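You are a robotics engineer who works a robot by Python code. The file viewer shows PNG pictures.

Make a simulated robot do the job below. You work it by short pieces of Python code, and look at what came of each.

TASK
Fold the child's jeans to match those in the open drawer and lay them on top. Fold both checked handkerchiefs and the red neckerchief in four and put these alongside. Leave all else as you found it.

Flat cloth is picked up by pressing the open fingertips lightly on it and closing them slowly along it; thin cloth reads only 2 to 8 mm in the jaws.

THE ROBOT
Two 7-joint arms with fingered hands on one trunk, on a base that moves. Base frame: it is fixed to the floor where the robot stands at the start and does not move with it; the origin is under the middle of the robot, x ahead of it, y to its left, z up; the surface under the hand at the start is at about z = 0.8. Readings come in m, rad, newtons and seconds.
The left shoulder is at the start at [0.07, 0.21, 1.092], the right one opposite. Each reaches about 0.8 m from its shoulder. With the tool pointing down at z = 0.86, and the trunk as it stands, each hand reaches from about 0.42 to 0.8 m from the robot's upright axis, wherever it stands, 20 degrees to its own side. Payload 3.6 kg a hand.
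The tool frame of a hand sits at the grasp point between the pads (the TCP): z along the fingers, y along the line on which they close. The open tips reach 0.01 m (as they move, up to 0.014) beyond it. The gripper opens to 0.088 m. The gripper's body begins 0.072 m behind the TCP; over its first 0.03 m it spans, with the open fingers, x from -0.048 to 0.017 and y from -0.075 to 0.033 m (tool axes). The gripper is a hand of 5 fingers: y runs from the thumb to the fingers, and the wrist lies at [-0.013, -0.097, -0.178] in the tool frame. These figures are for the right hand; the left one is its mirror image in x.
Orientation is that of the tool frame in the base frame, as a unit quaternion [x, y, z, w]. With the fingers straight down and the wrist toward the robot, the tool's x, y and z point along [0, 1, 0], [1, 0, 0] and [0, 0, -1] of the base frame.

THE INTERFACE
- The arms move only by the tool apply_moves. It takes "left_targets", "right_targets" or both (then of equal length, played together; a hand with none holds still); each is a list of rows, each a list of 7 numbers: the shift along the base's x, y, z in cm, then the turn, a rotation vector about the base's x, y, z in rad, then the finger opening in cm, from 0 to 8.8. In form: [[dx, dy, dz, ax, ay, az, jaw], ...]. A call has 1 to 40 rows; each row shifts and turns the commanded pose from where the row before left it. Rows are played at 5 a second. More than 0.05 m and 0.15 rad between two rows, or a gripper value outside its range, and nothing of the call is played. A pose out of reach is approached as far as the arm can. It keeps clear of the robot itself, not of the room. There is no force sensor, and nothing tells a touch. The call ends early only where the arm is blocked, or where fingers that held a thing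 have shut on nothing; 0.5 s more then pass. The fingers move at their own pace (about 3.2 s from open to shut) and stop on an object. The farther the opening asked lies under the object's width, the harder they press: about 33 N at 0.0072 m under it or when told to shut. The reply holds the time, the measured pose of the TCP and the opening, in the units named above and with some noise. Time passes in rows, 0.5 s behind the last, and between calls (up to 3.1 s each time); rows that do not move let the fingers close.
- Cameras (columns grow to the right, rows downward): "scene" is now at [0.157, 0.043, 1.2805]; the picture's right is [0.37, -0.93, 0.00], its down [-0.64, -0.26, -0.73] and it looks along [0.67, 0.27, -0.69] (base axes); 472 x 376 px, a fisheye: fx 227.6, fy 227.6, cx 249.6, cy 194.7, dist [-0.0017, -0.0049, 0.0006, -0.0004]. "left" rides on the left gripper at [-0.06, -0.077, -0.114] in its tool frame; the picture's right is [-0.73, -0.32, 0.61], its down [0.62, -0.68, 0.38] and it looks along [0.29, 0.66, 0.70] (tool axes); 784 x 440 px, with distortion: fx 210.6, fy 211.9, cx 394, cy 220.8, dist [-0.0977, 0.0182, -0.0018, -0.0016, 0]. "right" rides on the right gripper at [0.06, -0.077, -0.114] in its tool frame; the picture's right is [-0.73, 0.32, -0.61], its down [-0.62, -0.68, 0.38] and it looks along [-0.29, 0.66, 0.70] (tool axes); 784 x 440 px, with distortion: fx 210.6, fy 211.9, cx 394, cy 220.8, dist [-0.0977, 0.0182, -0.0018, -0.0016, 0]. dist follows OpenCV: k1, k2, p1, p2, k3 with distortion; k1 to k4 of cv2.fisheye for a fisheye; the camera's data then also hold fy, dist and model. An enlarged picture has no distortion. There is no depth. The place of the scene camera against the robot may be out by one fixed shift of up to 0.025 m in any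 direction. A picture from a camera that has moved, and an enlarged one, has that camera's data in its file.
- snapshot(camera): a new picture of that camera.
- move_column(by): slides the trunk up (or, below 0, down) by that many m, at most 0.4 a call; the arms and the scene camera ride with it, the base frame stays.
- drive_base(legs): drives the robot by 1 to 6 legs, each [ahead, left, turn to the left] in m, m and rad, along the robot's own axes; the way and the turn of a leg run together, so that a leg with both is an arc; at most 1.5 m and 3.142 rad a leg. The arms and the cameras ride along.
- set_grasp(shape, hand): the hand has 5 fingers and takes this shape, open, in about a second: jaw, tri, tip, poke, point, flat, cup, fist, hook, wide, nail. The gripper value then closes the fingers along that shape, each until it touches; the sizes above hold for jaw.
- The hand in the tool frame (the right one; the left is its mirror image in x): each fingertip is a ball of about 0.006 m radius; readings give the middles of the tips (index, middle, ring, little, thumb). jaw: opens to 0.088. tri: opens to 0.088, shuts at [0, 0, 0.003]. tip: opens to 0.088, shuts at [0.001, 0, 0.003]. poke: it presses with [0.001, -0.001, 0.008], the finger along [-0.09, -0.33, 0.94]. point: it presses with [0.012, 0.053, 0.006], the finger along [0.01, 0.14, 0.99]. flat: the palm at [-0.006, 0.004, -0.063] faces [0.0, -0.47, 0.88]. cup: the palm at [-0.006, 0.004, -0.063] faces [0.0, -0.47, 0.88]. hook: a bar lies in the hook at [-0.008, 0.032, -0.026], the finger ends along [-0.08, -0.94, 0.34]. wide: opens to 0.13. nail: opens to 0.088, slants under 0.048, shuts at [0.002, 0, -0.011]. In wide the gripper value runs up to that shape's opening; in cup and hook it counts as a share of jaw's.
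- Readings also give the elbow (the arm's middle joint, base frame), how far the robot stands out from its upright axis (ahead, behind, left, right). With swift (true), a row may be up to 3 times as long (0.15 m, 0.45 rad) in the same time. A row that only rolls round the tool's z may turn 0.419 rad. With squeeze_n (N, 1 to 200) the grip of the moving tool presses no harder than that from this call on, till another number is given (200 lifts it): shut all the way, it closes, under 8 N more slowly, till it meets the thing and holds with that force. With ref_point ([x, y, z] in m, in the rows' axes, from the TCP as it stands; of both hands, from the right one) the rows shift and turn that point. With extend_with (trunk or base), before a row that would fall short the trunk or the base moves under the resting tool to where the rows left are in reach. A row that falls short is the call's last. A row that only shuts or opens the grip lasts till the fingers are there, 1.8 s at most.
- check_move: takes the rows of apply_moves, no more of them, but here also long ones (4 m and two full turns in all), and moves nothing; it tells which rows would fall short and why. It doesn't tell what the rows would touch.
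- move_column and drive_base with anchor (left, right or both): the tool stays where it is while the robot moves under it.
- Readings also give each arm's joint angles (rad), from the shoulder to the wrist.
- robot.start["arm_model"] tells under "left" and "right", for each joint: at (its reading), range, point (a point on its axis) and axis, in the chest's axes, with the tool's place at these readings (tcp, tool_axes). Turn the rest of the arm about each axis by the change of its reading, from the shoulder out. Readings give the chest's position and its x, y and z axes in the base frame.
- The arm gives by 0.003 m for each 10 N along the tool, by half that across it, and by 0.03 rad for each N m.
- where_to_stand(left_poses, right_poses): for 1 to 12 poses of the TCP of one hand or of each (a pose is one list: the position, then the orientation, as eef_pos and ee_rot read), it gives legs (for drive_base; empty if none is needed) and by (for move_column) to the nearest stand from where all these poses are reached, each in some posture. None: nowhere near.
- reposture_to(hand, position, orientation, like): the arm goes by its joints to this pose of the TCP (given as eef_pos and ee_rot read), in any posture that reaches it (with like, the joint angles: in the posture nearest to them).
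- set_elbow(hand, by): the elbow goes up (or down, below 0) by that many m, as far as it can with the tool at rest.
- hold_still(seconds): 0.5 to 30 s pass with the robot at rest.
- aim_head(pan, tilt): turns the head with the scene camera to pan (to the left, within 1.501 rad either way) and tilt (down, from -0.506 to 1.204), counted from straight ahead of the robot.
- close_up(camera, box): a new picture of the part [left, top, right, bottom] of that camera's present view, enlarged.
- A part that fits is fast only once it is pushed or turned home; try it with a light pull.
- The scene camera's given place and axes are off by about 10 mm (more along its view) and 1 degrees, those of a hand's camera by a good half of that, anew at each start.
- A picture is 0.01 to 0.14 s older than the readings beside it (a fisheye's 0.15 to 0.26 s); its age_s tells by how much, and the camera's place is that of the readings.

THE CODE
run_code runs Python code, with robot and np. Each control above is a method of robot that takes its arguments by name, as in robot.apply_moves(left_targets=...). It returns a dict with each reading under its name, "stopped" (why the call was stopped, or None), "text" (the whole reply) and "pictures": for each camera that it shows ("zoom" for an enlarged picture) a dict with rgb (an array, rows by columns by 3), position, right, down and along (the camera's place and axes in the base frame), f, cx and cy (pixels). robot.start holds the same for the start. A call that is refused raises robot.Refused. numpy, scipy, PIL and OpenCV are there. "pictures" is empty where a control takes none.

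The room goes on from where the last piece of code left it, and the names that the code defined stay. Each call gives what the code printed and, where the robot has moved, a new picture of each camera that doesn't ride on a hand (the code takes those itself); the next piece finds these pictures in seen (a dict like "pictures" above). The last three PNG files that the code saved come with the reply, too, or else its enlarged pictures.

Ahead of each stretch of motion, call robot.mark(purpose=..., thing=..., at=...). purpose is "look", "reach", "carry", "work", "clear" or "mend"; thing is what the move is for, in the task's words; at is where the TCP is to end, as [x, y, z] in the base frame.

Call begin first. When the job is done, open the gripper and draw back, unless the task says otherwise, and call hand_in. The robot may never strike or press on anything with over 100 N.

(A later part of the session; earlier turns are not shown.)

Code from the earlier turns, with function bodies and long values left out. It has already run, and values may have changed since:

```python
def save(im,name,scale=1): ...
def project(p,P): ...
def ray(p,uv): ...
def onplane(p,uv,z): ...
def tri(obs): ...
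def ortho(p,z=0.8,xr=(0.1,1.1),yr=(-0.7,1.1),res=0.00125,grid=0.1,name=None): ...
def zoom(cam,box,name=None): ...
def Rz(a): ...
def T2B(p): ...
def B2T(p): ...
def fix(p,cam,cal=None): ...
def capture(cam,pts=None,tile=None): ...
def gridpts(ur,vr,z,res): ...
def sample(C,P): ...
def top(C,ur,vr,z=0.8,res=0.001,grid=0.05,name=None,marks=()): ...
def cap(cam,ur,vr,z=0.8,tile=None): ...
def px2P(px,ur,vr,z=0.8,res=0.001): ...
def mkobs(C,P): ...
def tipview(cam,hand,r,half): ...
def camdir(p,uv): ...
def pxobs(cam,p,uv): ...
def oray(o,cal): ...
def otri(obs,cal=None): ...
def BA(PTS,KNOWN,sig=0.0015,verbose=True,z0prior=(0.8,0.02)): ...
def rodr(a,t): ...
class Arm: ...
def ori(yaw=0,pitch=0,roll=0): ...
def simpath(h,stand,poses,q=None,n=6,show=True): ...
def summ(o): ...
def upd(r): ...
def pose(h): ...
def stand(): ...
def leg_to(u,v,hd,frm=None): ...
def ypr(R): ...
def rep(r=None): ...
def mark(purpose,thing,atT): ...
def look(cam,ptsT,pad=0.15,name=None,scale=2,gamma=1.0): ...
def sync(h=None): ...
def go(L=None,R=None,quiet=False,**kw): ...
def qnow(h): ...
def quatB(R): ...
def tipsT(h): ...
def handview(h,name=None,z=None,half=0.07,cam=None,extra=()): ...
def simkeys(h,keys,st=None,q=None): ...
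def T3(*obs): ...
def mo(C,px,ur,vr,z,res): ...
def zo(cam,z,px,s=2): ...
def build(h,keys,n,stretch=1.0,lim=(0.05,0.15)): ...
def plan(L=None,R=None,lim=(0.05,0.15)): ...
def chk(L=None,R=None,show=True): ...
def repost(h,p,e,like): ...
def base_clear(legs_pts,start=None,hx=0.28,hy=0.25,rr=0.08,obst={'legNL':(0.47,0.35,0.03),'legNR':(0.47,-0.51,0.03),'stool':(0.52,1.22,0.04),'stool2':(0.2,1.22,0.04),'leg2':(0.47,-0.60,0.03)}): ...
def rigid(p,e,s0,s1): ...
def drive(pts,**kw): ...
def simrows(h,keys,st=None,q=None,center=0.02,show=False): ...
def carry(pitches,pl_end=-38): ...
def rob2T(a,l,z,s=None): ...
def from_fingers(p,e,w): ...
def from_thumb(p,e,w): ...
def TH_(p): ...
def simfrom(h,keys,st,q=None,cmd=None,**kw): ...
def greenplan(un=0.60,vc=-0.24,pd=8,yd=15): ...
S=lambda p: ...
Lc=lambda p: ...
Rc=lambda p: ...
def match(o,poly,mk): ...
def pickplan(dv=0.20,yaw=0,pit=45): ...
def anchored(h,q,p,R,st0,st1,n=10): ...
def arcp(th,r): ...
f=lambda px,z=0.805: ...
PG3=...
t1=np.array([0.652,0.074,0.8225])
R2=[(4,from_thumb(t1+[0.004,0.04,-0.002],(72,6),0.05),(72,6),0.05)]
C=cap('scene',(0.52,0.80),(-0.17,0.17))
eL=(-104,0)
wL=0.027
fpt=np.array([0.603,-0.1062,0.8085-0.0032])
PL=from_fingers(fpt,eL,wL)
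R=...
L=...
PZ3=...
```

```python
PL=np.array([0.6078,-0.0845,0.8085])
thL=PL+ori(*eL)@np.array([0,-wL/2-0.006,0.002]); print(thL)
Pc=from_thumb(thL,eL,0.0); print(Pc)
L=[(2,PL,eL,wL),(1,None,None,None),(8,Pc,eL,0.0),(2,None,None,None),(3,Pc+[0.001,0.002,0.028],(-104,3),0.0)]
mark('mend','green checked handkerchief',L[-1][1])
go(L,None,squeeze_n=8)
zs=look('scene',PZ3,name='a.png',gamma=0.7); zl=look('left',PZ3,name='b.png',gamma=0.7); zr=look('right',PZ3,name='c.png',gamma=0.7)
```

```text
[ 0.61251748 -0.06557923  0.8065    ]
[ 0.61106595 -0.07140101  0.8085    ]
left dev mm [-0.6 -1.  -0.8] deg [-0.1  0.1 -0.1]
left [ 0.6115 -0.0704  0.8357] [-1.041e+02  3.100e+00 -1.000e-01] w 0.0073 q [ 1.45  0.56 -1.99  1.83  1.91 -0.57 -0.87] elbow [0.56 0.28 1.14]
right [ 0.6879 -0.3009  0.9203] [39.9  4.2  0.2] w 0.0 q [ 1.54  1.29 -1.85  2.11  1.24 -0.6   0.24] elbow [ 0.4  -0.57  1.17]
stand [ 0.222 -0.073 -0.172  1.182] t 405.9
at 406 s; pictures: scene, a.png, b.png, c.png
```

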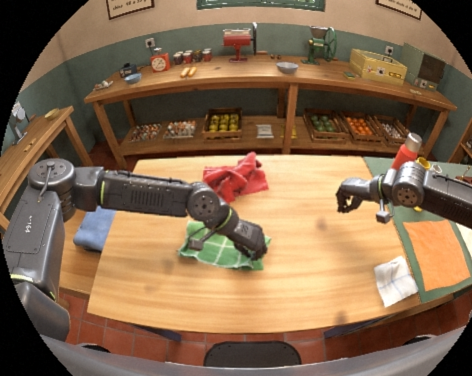

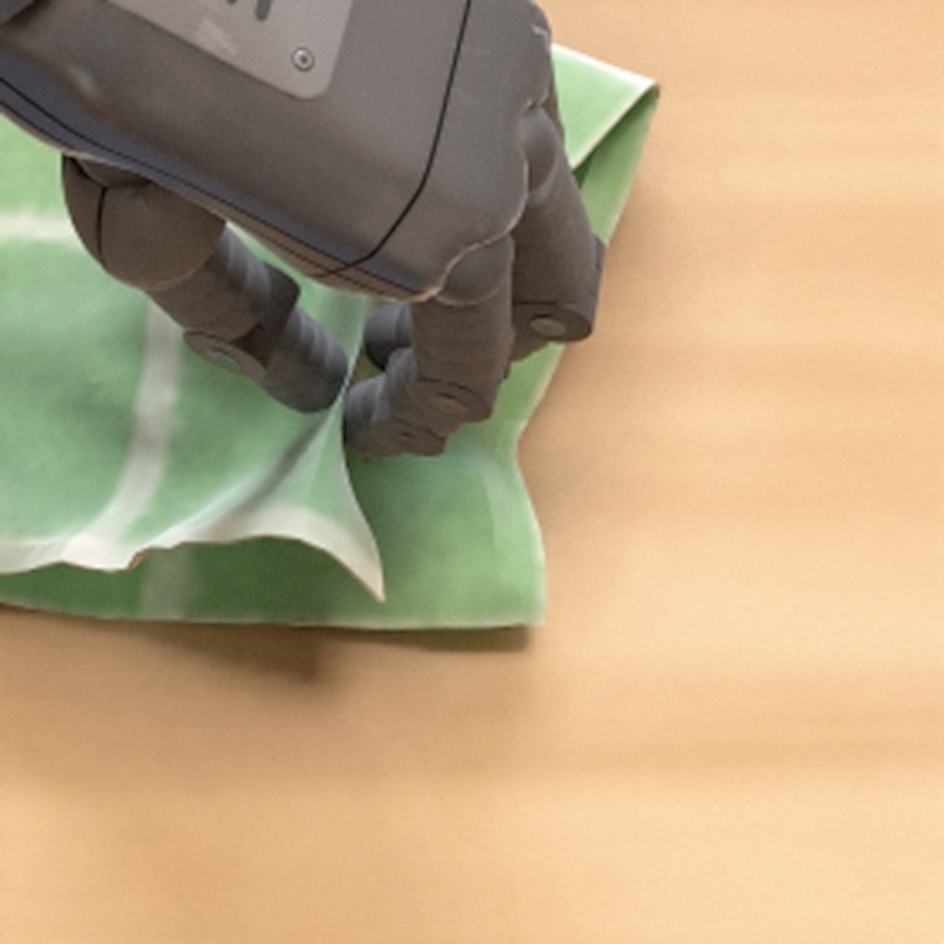

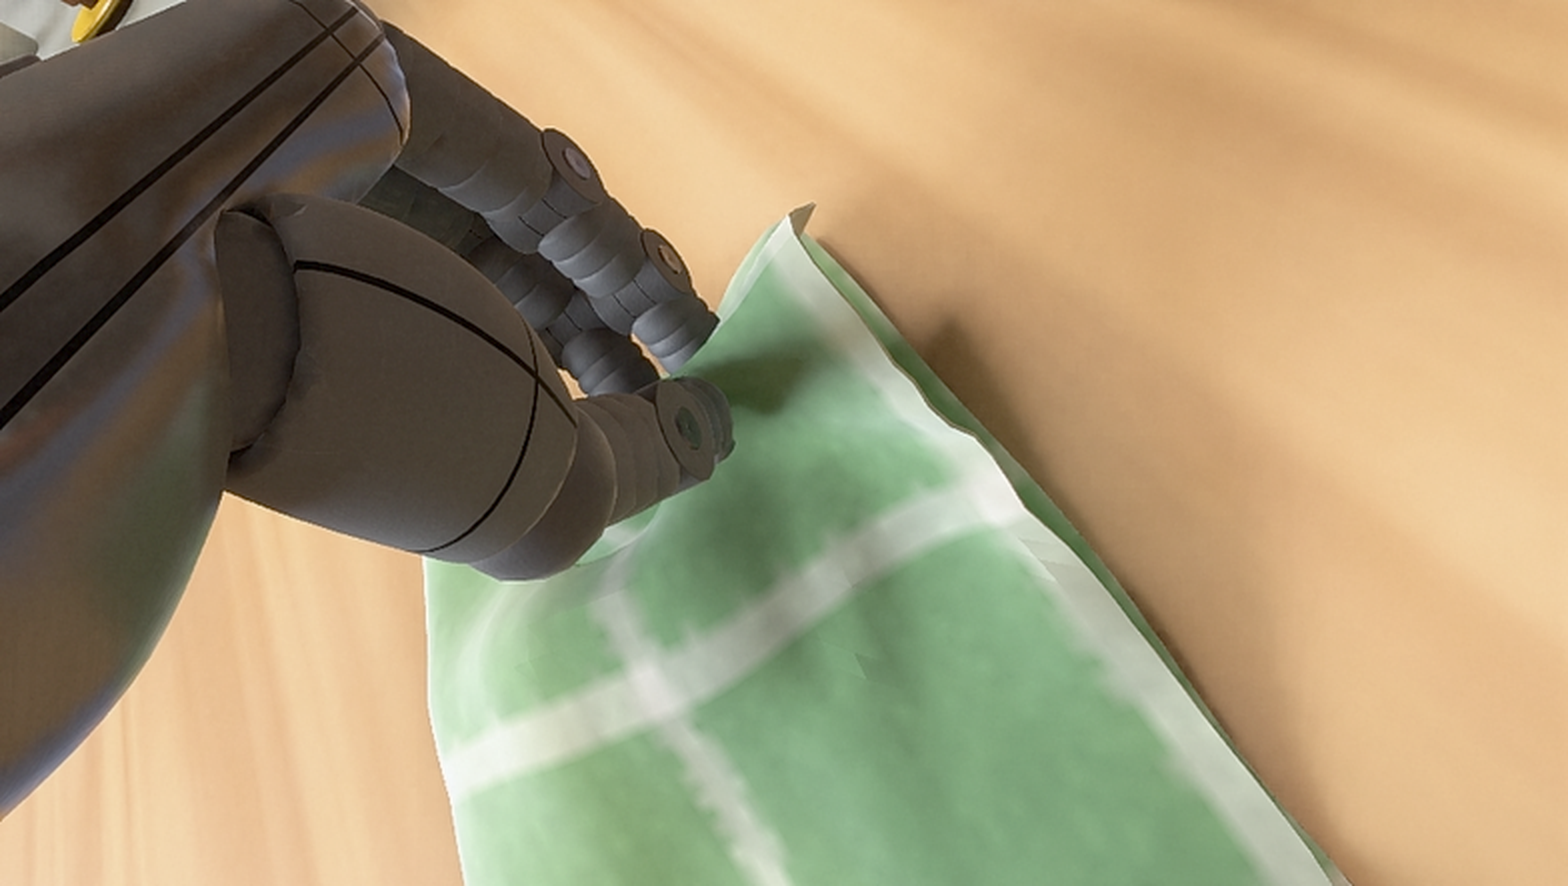

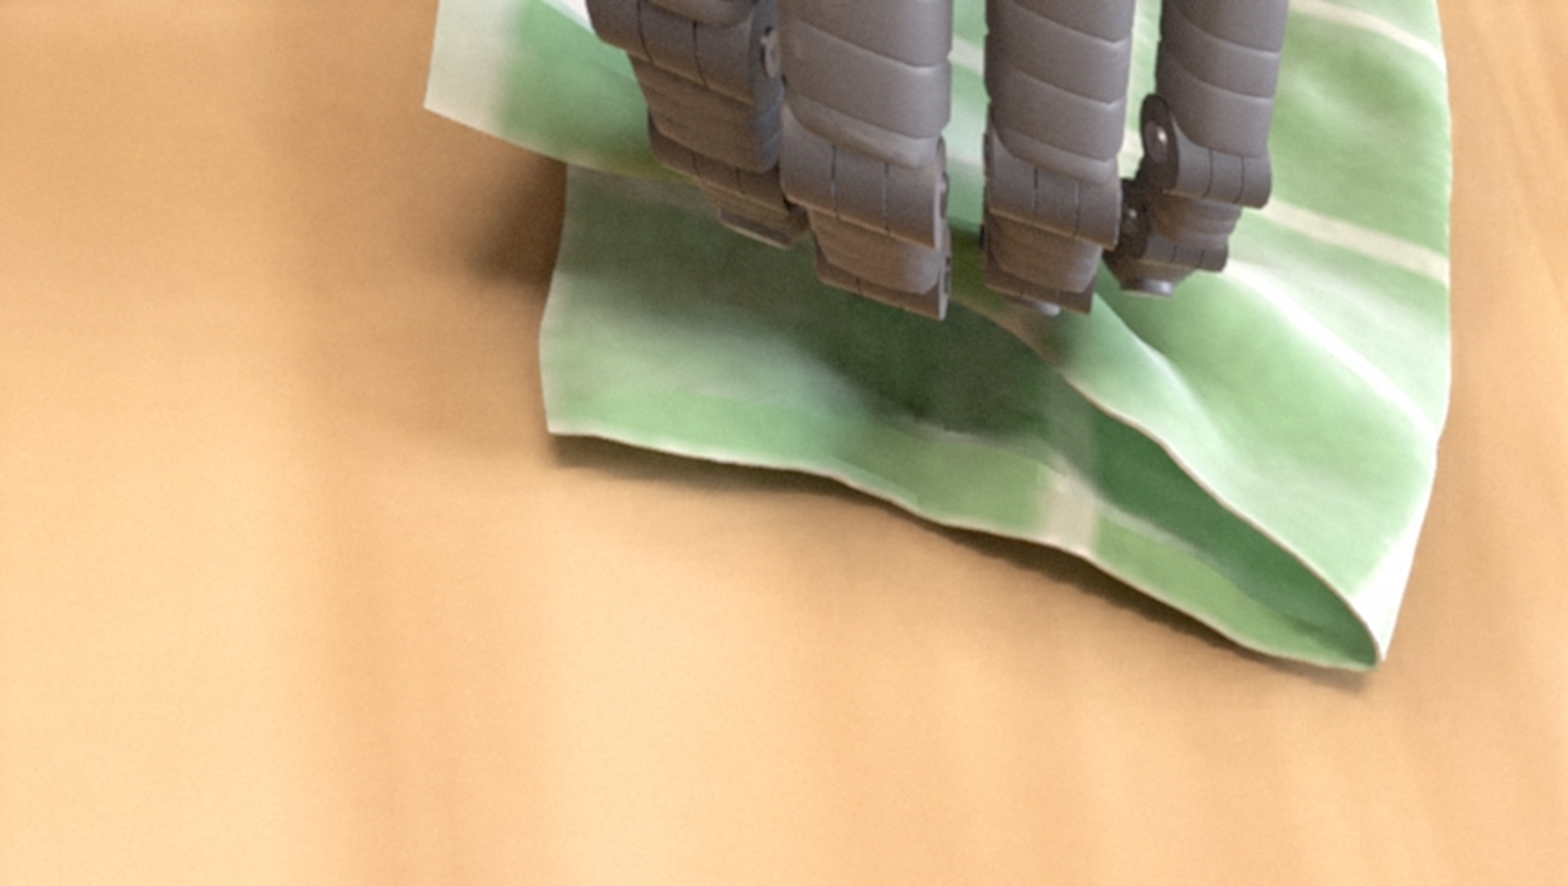

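```python
print('1st corner',T3(S((545,625)),Rc((550,432))),'far',T3(S((660,87)),Rc((1378,666))),'2nd corner',T3(S((383,601)),Rc((426,106))))
h1=[(545,625),(545,550),(530,500),(517,460),(522,430),(545,390),(560,345),(605,245),(632,170),(660,87)]
for p in [(620,440),(700,458),(770,468),(830,474),(880,495),(930,520),(1000,536),(1080,555),(1160,598),(1260,650)]: print(p,match(Rc(p),h1,S))
print(tipsT('left'))
PG3=[(0.56,-0.14,0.8),(0.60,0.15,0.8),(0.70,-0.14,0.8),(0.76,0.10,0.84)]
z4=look('scene',PG3,name='a.png'); z5=look('right',PG3,name='b.png')
```

```text
1st corner (array([ 0.582, -0.104,  0.808]), array([0.6, 0.6])) far (array([ 0.675, -0.129,  0.811]), array([1.1, 1.1])) 2nd corner (array([ 0.576, -0.078,  0.833]), array([0.5, 0.5]))
(620, 440) (array([ 0.588, -0.104,  0.809]), array([0.1, 0.1]))
(700, 458) (array([ 0.595, -0.104,  0.808]), array([0.1, 0.1]))
(770, 468) (array([ 0.602, -0.103,  0.807]), array([0.1, 0.1]))
(830, 474) (array([ 0.608, -0.101,  0.806]), array([0.1, 0.1]))
(880, 495) (array([ 0.614, -0.101,  0.803]), array([0., 0.]))
(930, 520) (array([ 0.619, -0.102,  0.801]), array([0.1, 0.1]))
(1000, 536) (array([ 0.627, -0.107,  0.805]), array([0.1, 0.1]))
(1080, 555) (array([ 0.636, -0.111,  0.807]), array([0.3, 0.3]))
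(1160, 598) (array([ 0.646, -0.116,  0.806]), array([0.1, 0.1]))
(1260, 650) (array([ 0.659, -0.121,  0.802]), array([0.1, 0.1]))
[[ 0.60398017 -0.07642307  0.83362119]
 [ 0.61805326 -0.08156537  0.83437266]
 [ 0.63306402 -0.08010365  0.83556869]
 [ 0.64541564 -0.08438849  0.84581602]
 [ 0.6128835  -0.06602051  0.8343475 ]]
at 406 s; pictures: a.png, b.png
```

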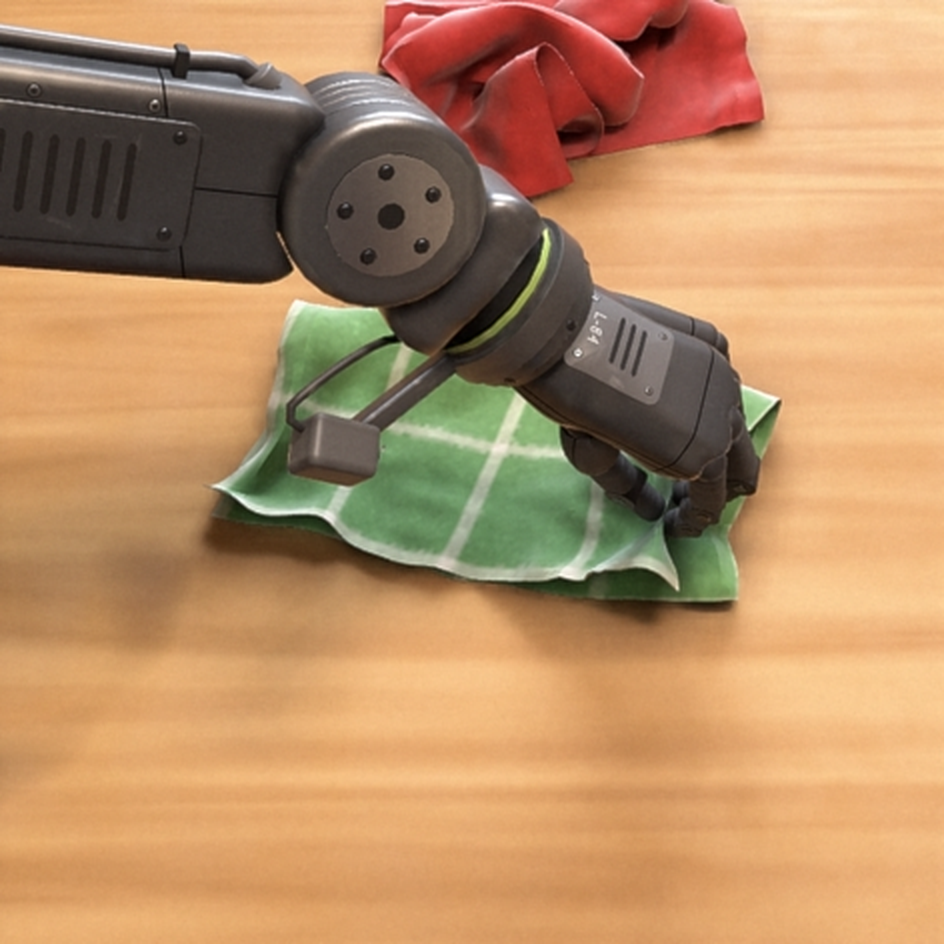

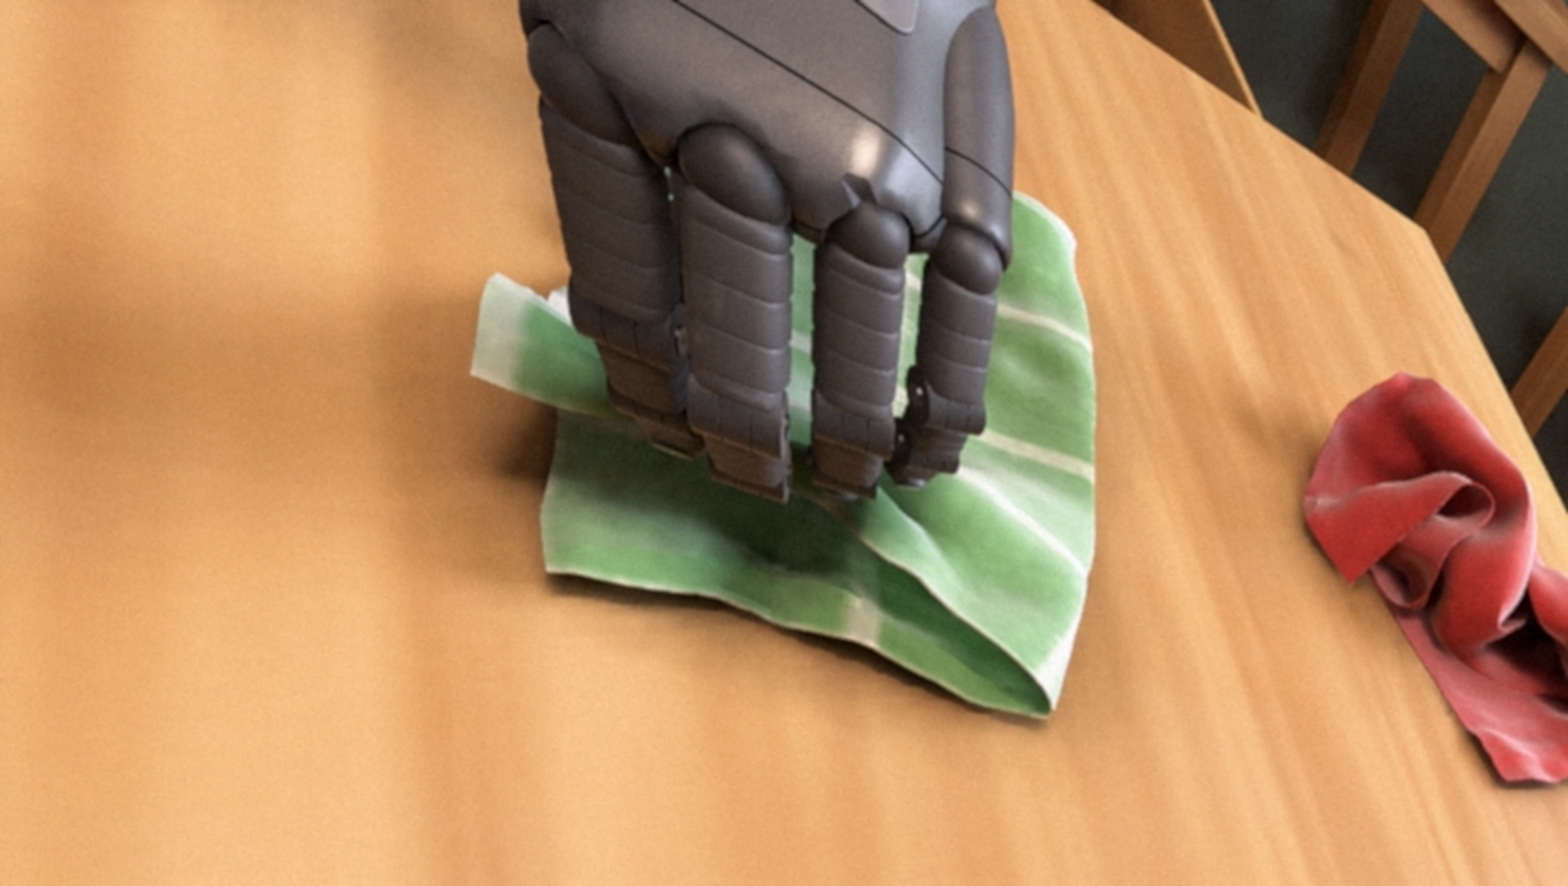

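```python
eL=(-100,0); wL=0.031
fpt=np.array([0.5985,-0.1135,0.8075-0.0032])
PL=from_fingers(fpt,eL,wL); print(PL)
L=[(2,(0.611,-0.073,0.826),(-103,1),0.0),(5,PL+[0.0005,0,0.018],eL,wL),(1,None,None,None)]
mark('mend','green checked handkerchief',PL)
go(L,None)
zs=look('scene',PZ3,name='a.png',gamma=0.7); zr=look('right',PZ3,name='b.png',gamma=0.7); handview('left',name='c.png'); print(tipsT('left'))
```

```text
[ 0.60223344 -0.09232663  0.8075    ]
left dev mm [-0.1 -1.2 -0.9] deg [-0.1 -0.2  0. ]
left [ 0.6026 -0.0935  0.8246] [-100.     0.     0.2] w 0.0294 q [ 1.53  0.44 -2.12  1.85  1.72 -0.44 -0.55] elbow [0.58 0.25 1.16]
right [ 0.6878 -0.3011  0.9201] [39.9  4.2  0.2] w 0.0 q [ 1.54  1.29 -1.85  2.11  1.24 -0.6   0.24] elbow [ 0.4  -0.57  1.17]
stand [ 0.222 -0.073 -0.172  1.183] t 407.9
[[ 0.5935368  -0.11344959  0.8221847 ]
 [ 0.60744377 -0.11579061  0.8216409 ]
 [ 0.62160968 -0.11888667  0.82469888]
 [ 0.63410897 -0.12321068  0.83505169]
 [ 0.6064869  -0.07267516  0.82169421]]
at 408 s; pictures: scene, a.png, b.png, c.png
```

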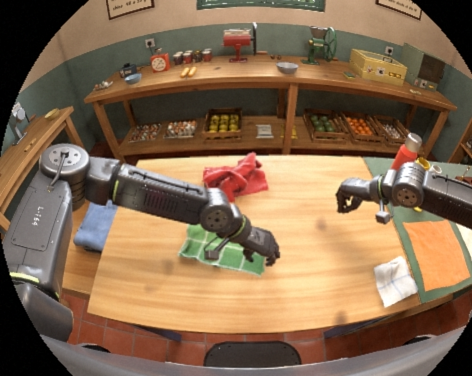

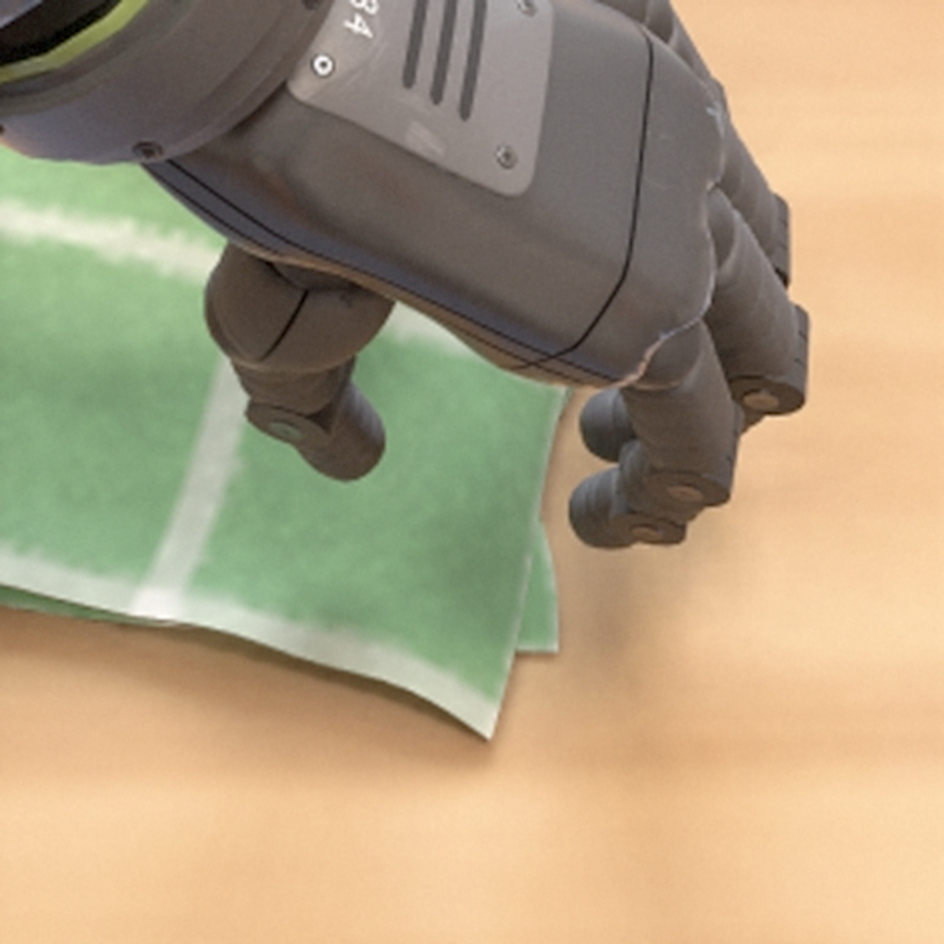

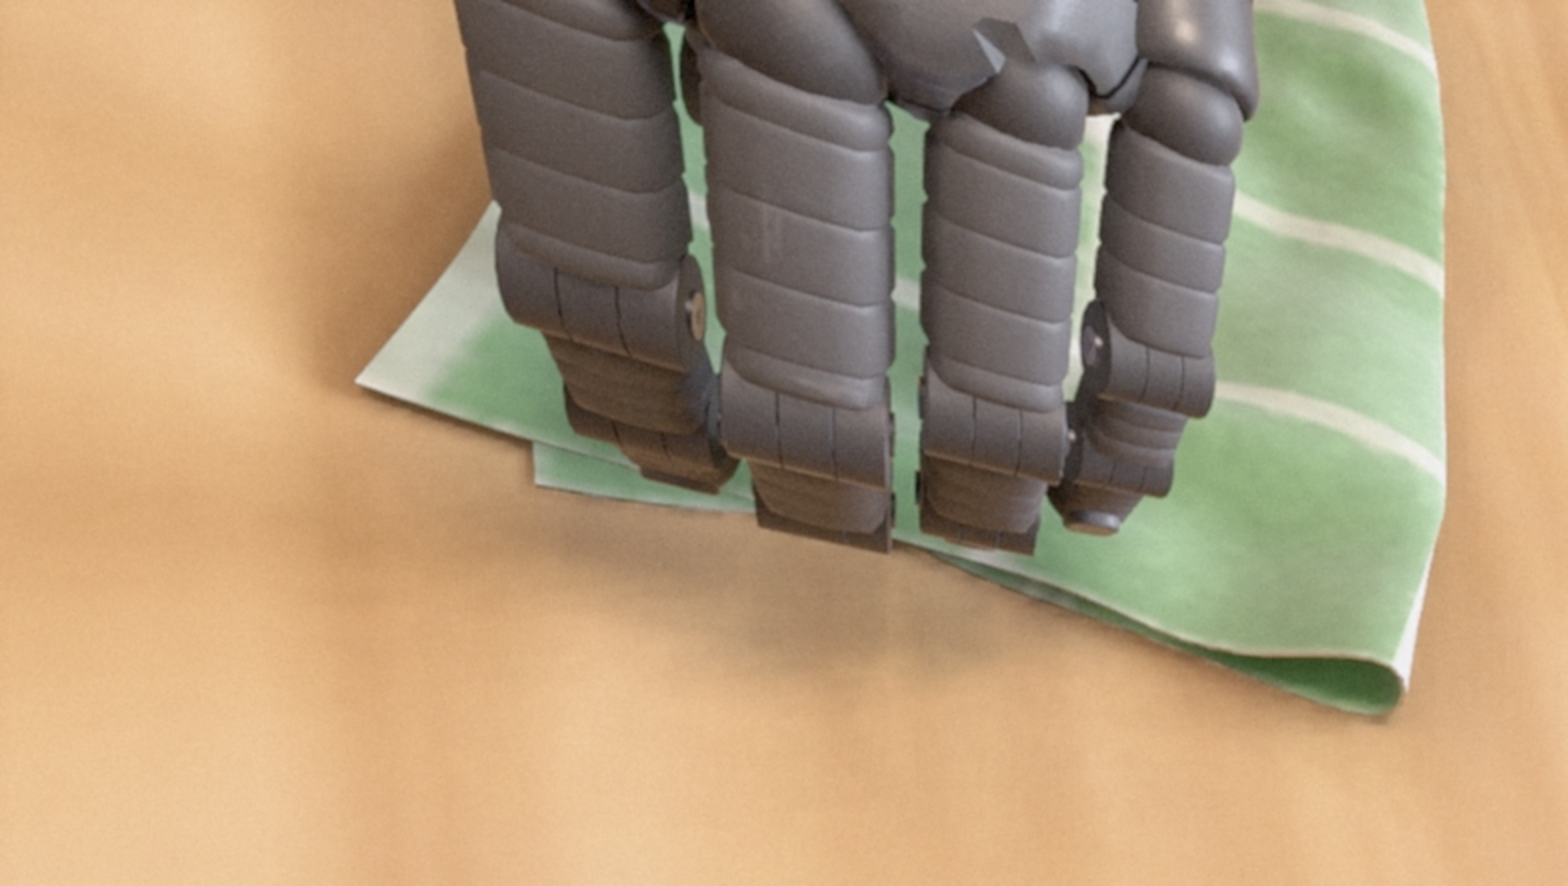

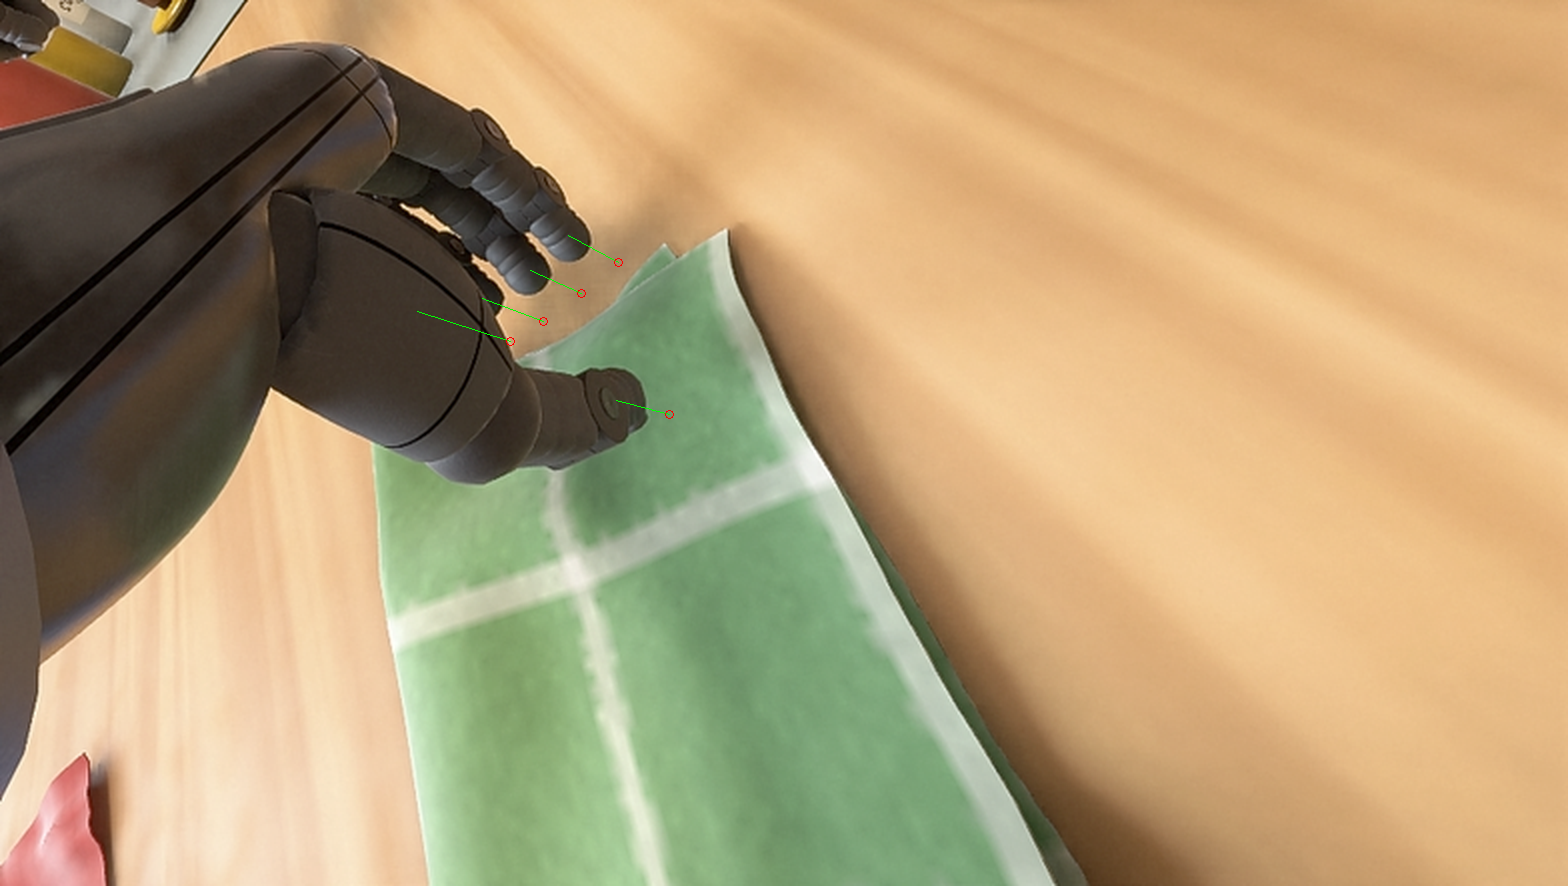

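```python
def pinchkeys(fxy,e,w0,zf,n=8):
    """fingers start at fxy, stay at height zf; thumb stays put in xy"""
    Rm=ori(*e); P0=from_fingers((fxy[0],fxy[1],zf),e,w0); th=P0+Rm@np.array([0,-w0/2-0.006,0.002])
    P1=from_thumb(th,e,0.0); P1[2]=from_fingers((0,0,zf),e,0.0)[2]
    return P0,P1,th
eL=(-102,-6); wL=0.031
P0,P1,th=pinchkeys((0.6005,-0.1115),eL,wL,0.8038); print(P0,P1,th)
L=[(3,P0,eL,wL),(1,None,None,None),(9,P1,eL,0.0),(2,None,None,None),(3,P1+[0.001,0.003,0.030],(-103,0),0.0)]
simrows('left',L)
if chk(L,None):
    mark('mend','green checked handkerchief',L[-1][1])
    go(L,None,squeeze_n=8)
    zs=look('scene',PZ3,name='a.png',gamma=0.7); zl=look('left',PZ3,name='b.png',gamma=0.7); zr=look('right',PZ3,name='c.png',gamma=0.7)
```

```text
[ 0.60487607 -0.09091221  0.80922983] [ 0.60808105 -0.07583398  0.80760964] [ 0.60936515 -0.06979276  0.80948815]
left err 0.000 margin 0.44 j3 q6 -0.65..-0.48 q2max 0.56 elbow zmin 1.13 end [ 1.4   0.56 -1.92  1.84  1.74 -0.65 -0.72] [0.56 0.28 1.13]
check (18 rows): every row is in reach
left dev mm [-0.2 -0.9 -0.8] deg [ 0.  -0.4 -0.2]
left [ 0.6088 -0.0738  0.8368] [-1.032e+02 -1.000e-01  3.000e-01] w 0.0073 q [ 1.53  0.51 -2.07  1.86  1.83 -0.53 -0.73] elbow [0.57 0.27 1.16]
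right [ 0.6884 -0.3011  0.9198] [39.9  4.2  0.2] w 0.0 q [ 1.54  1.29 -1.85  2.1   1.24 -0.6   0.24] elbow [ 0.4  -0.57  1.17]
stand [ 0.222 -0.073 -0.172  1.182] t 412.6
at 413 s; pictures: scene, a.png, b.png, c.png
```

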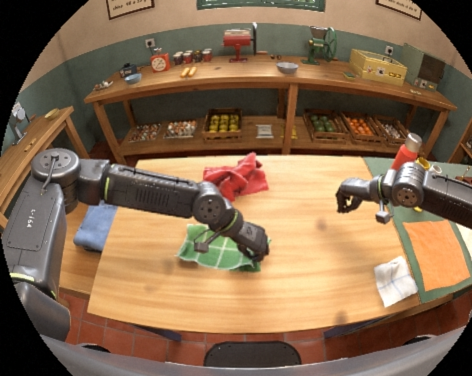

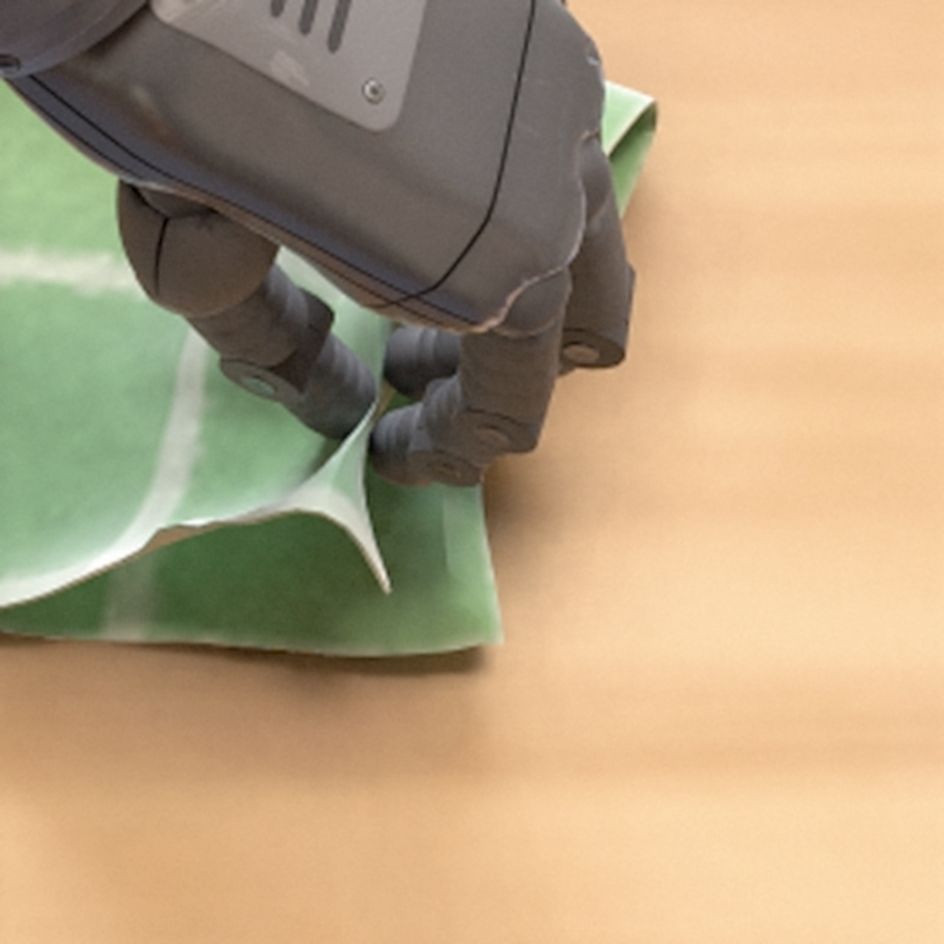

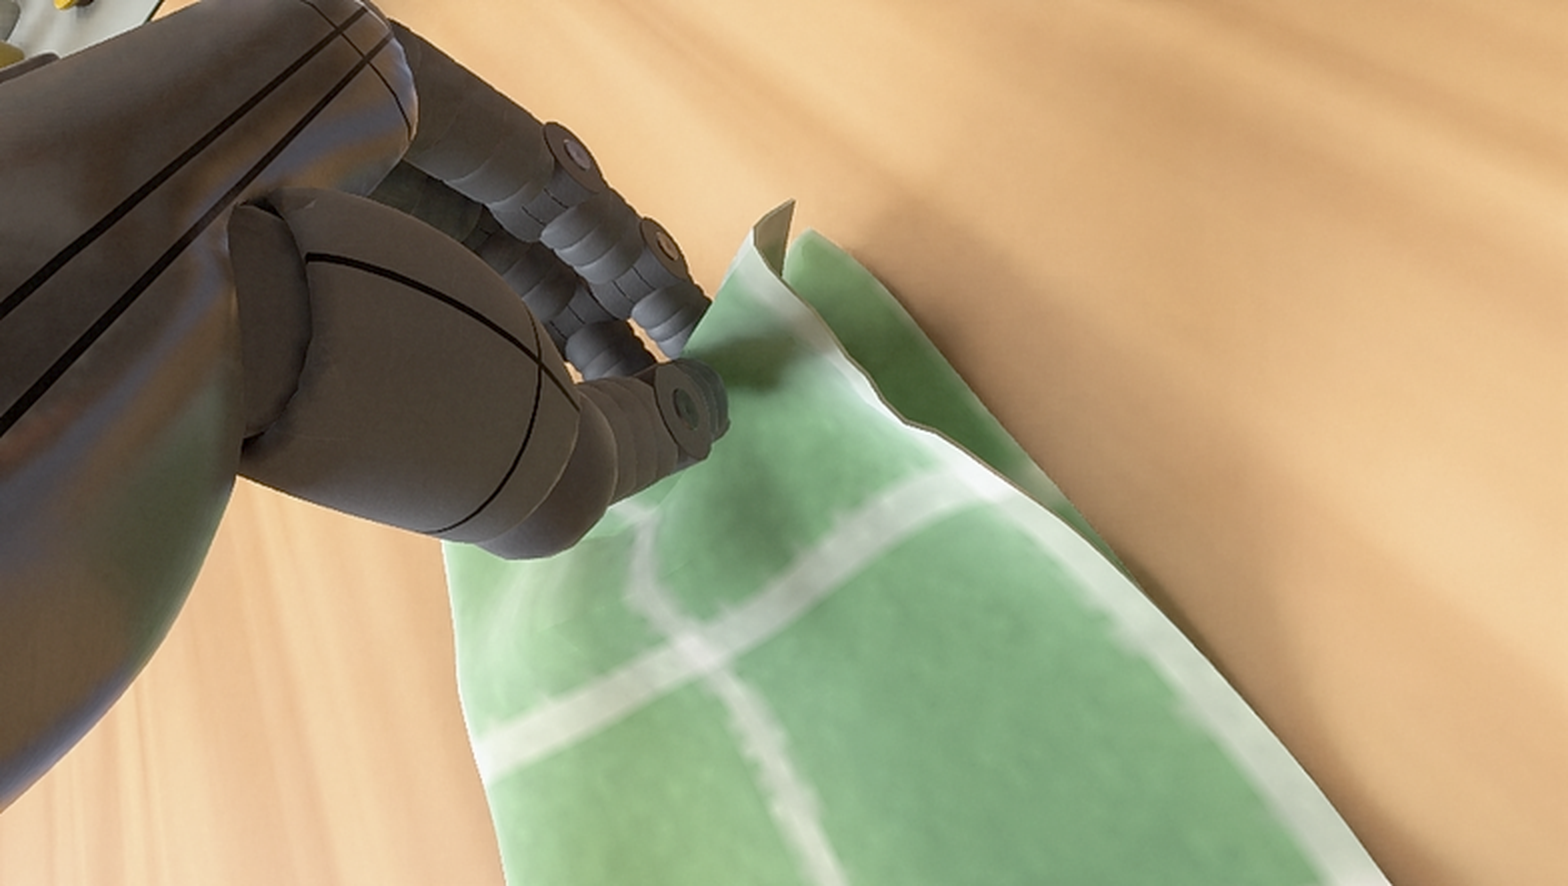

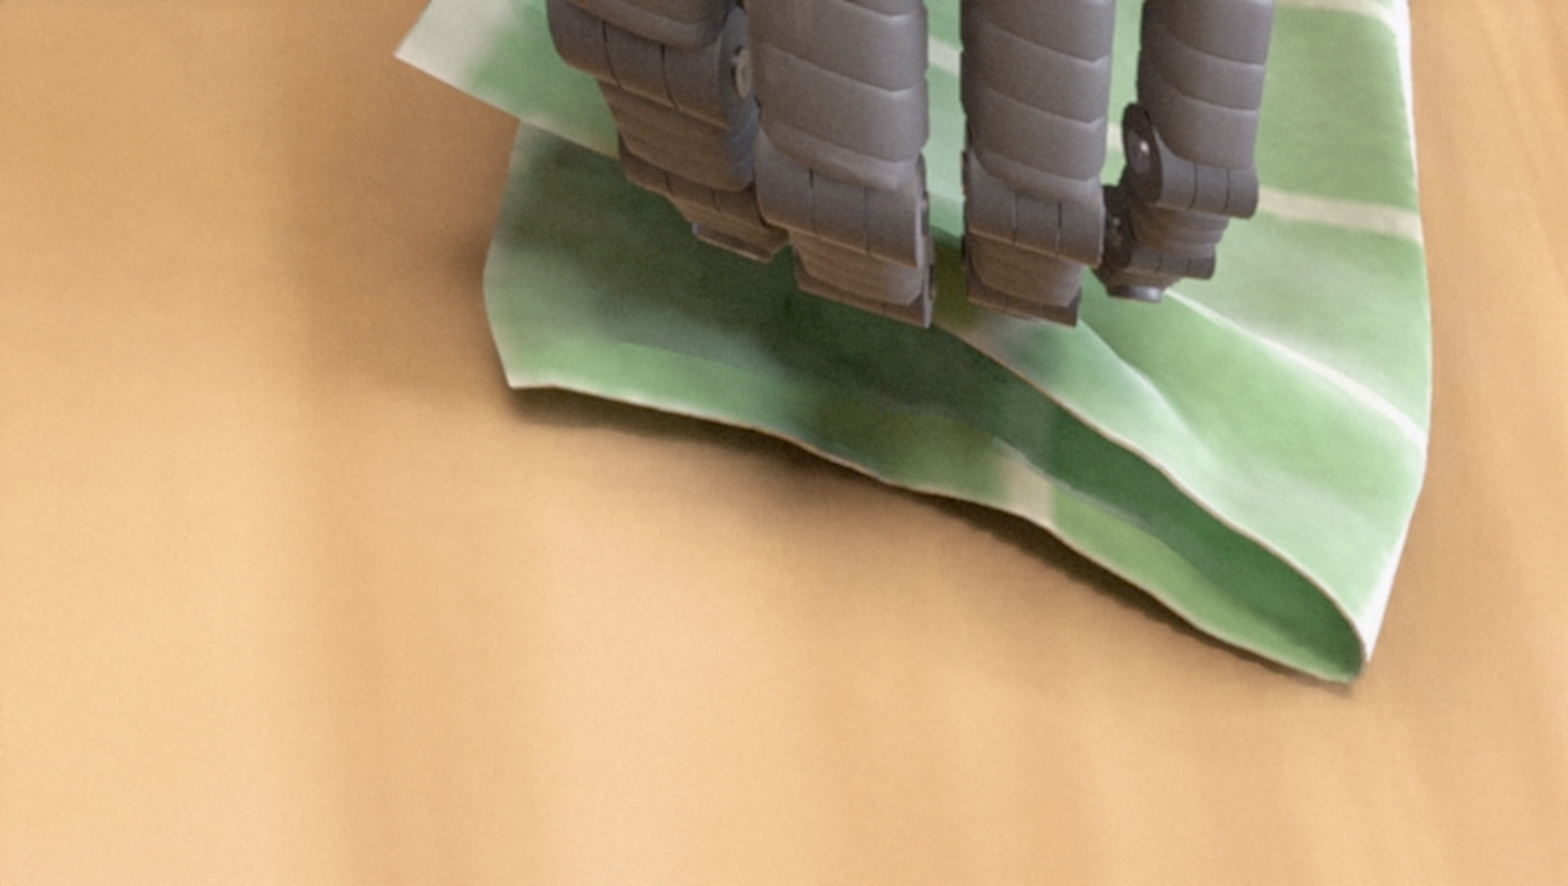

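```python
F1=np.array([0.631,0.009,0.806]); nrm=np.array([np.cos(np.radians(74)),np.sin(np.radians(74)),0])
def arc1(th,r,F=None):
    t=np.radians(th); F=F1 if F is None else F; return F-nrm*r*np.cos(t)+np.array([0,0,r*np.sin(t)])
L=[(2,arc1(40,0.086),(-104,6),None),(2,arc1(62,0.086),(-105,12),None),(2,arc1(84,0.086),(-105,18),None),(3,None,None,None)]
R=[(4,(0.645,-0.235,0.89),(62,6),0.02),(5,(0.598,-0.150,0.842),(74,18),0.032)]
simrows('left',L); simrows('right',R)
if chk(L,R):
    mark('work','green checked handkerchief',L[2][1])
    go(L,R)
    PZ4=[(0.56,-0.13,0.8),(0.58,0.02,0.8),(0.70,-0.14,0.8),(0.68,0.0,0.9)]
    zs=look('scene',PZ4,name='a.png',gamma=0.7); zr=look('right',PZ4,name='b.png',gamma=0.7); zl=look('left',PZ4,name='c.png',gamma=0.7)
```

```text
left err 0.000 margin 0.56 j5 q6 -0.84..-0.57 q2max 0.88 elbow zmin 1.12 end [ 1.26  0.88 -1.66  1.8   2.29 -0.84 -1.38] [0.5  0.35 1.12]
right err 0.000 margin 0.37 j4 q6 -0.58..-0.20 q2max 1.25 elbow zmin 1.11 end [ 1.23  1.02 -1.91  2.11  1.31 -0.2  -0.28] [ 0.46 -0.53  1.11]
check (9 rows): every row is in reach
left dev mm [-0.6 -1.8 -1.2] deg [ 0.  -0.1 -0.2]
right dev mm [-1.7 -0.8  0.3] deg [-0.1  0.   0.1]
left [ 0.6279 -0.0014  0.8903] [-1.052e+02  1.800e+01  1.000e-01] w 0.0073 q [ 1.32  0.87 -1.73  1.82  2.32 -0.8  -1.4 ] elbow [0.5  0.35 1.12]
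right [ 0.5963 -0.1508  0.8423] [74.1 17.8 -0. ] w 0.032 q [ 1.27  1.03 -1.95  2.13  1.28 -0.18 -0.25] elbow [ 0.46 -0.53  1.12]
stand [ 0.222 -0.073 -0.172  1.182] t 415.6
at 416 s; pictures: scene, a.png, b.png, c.png
```

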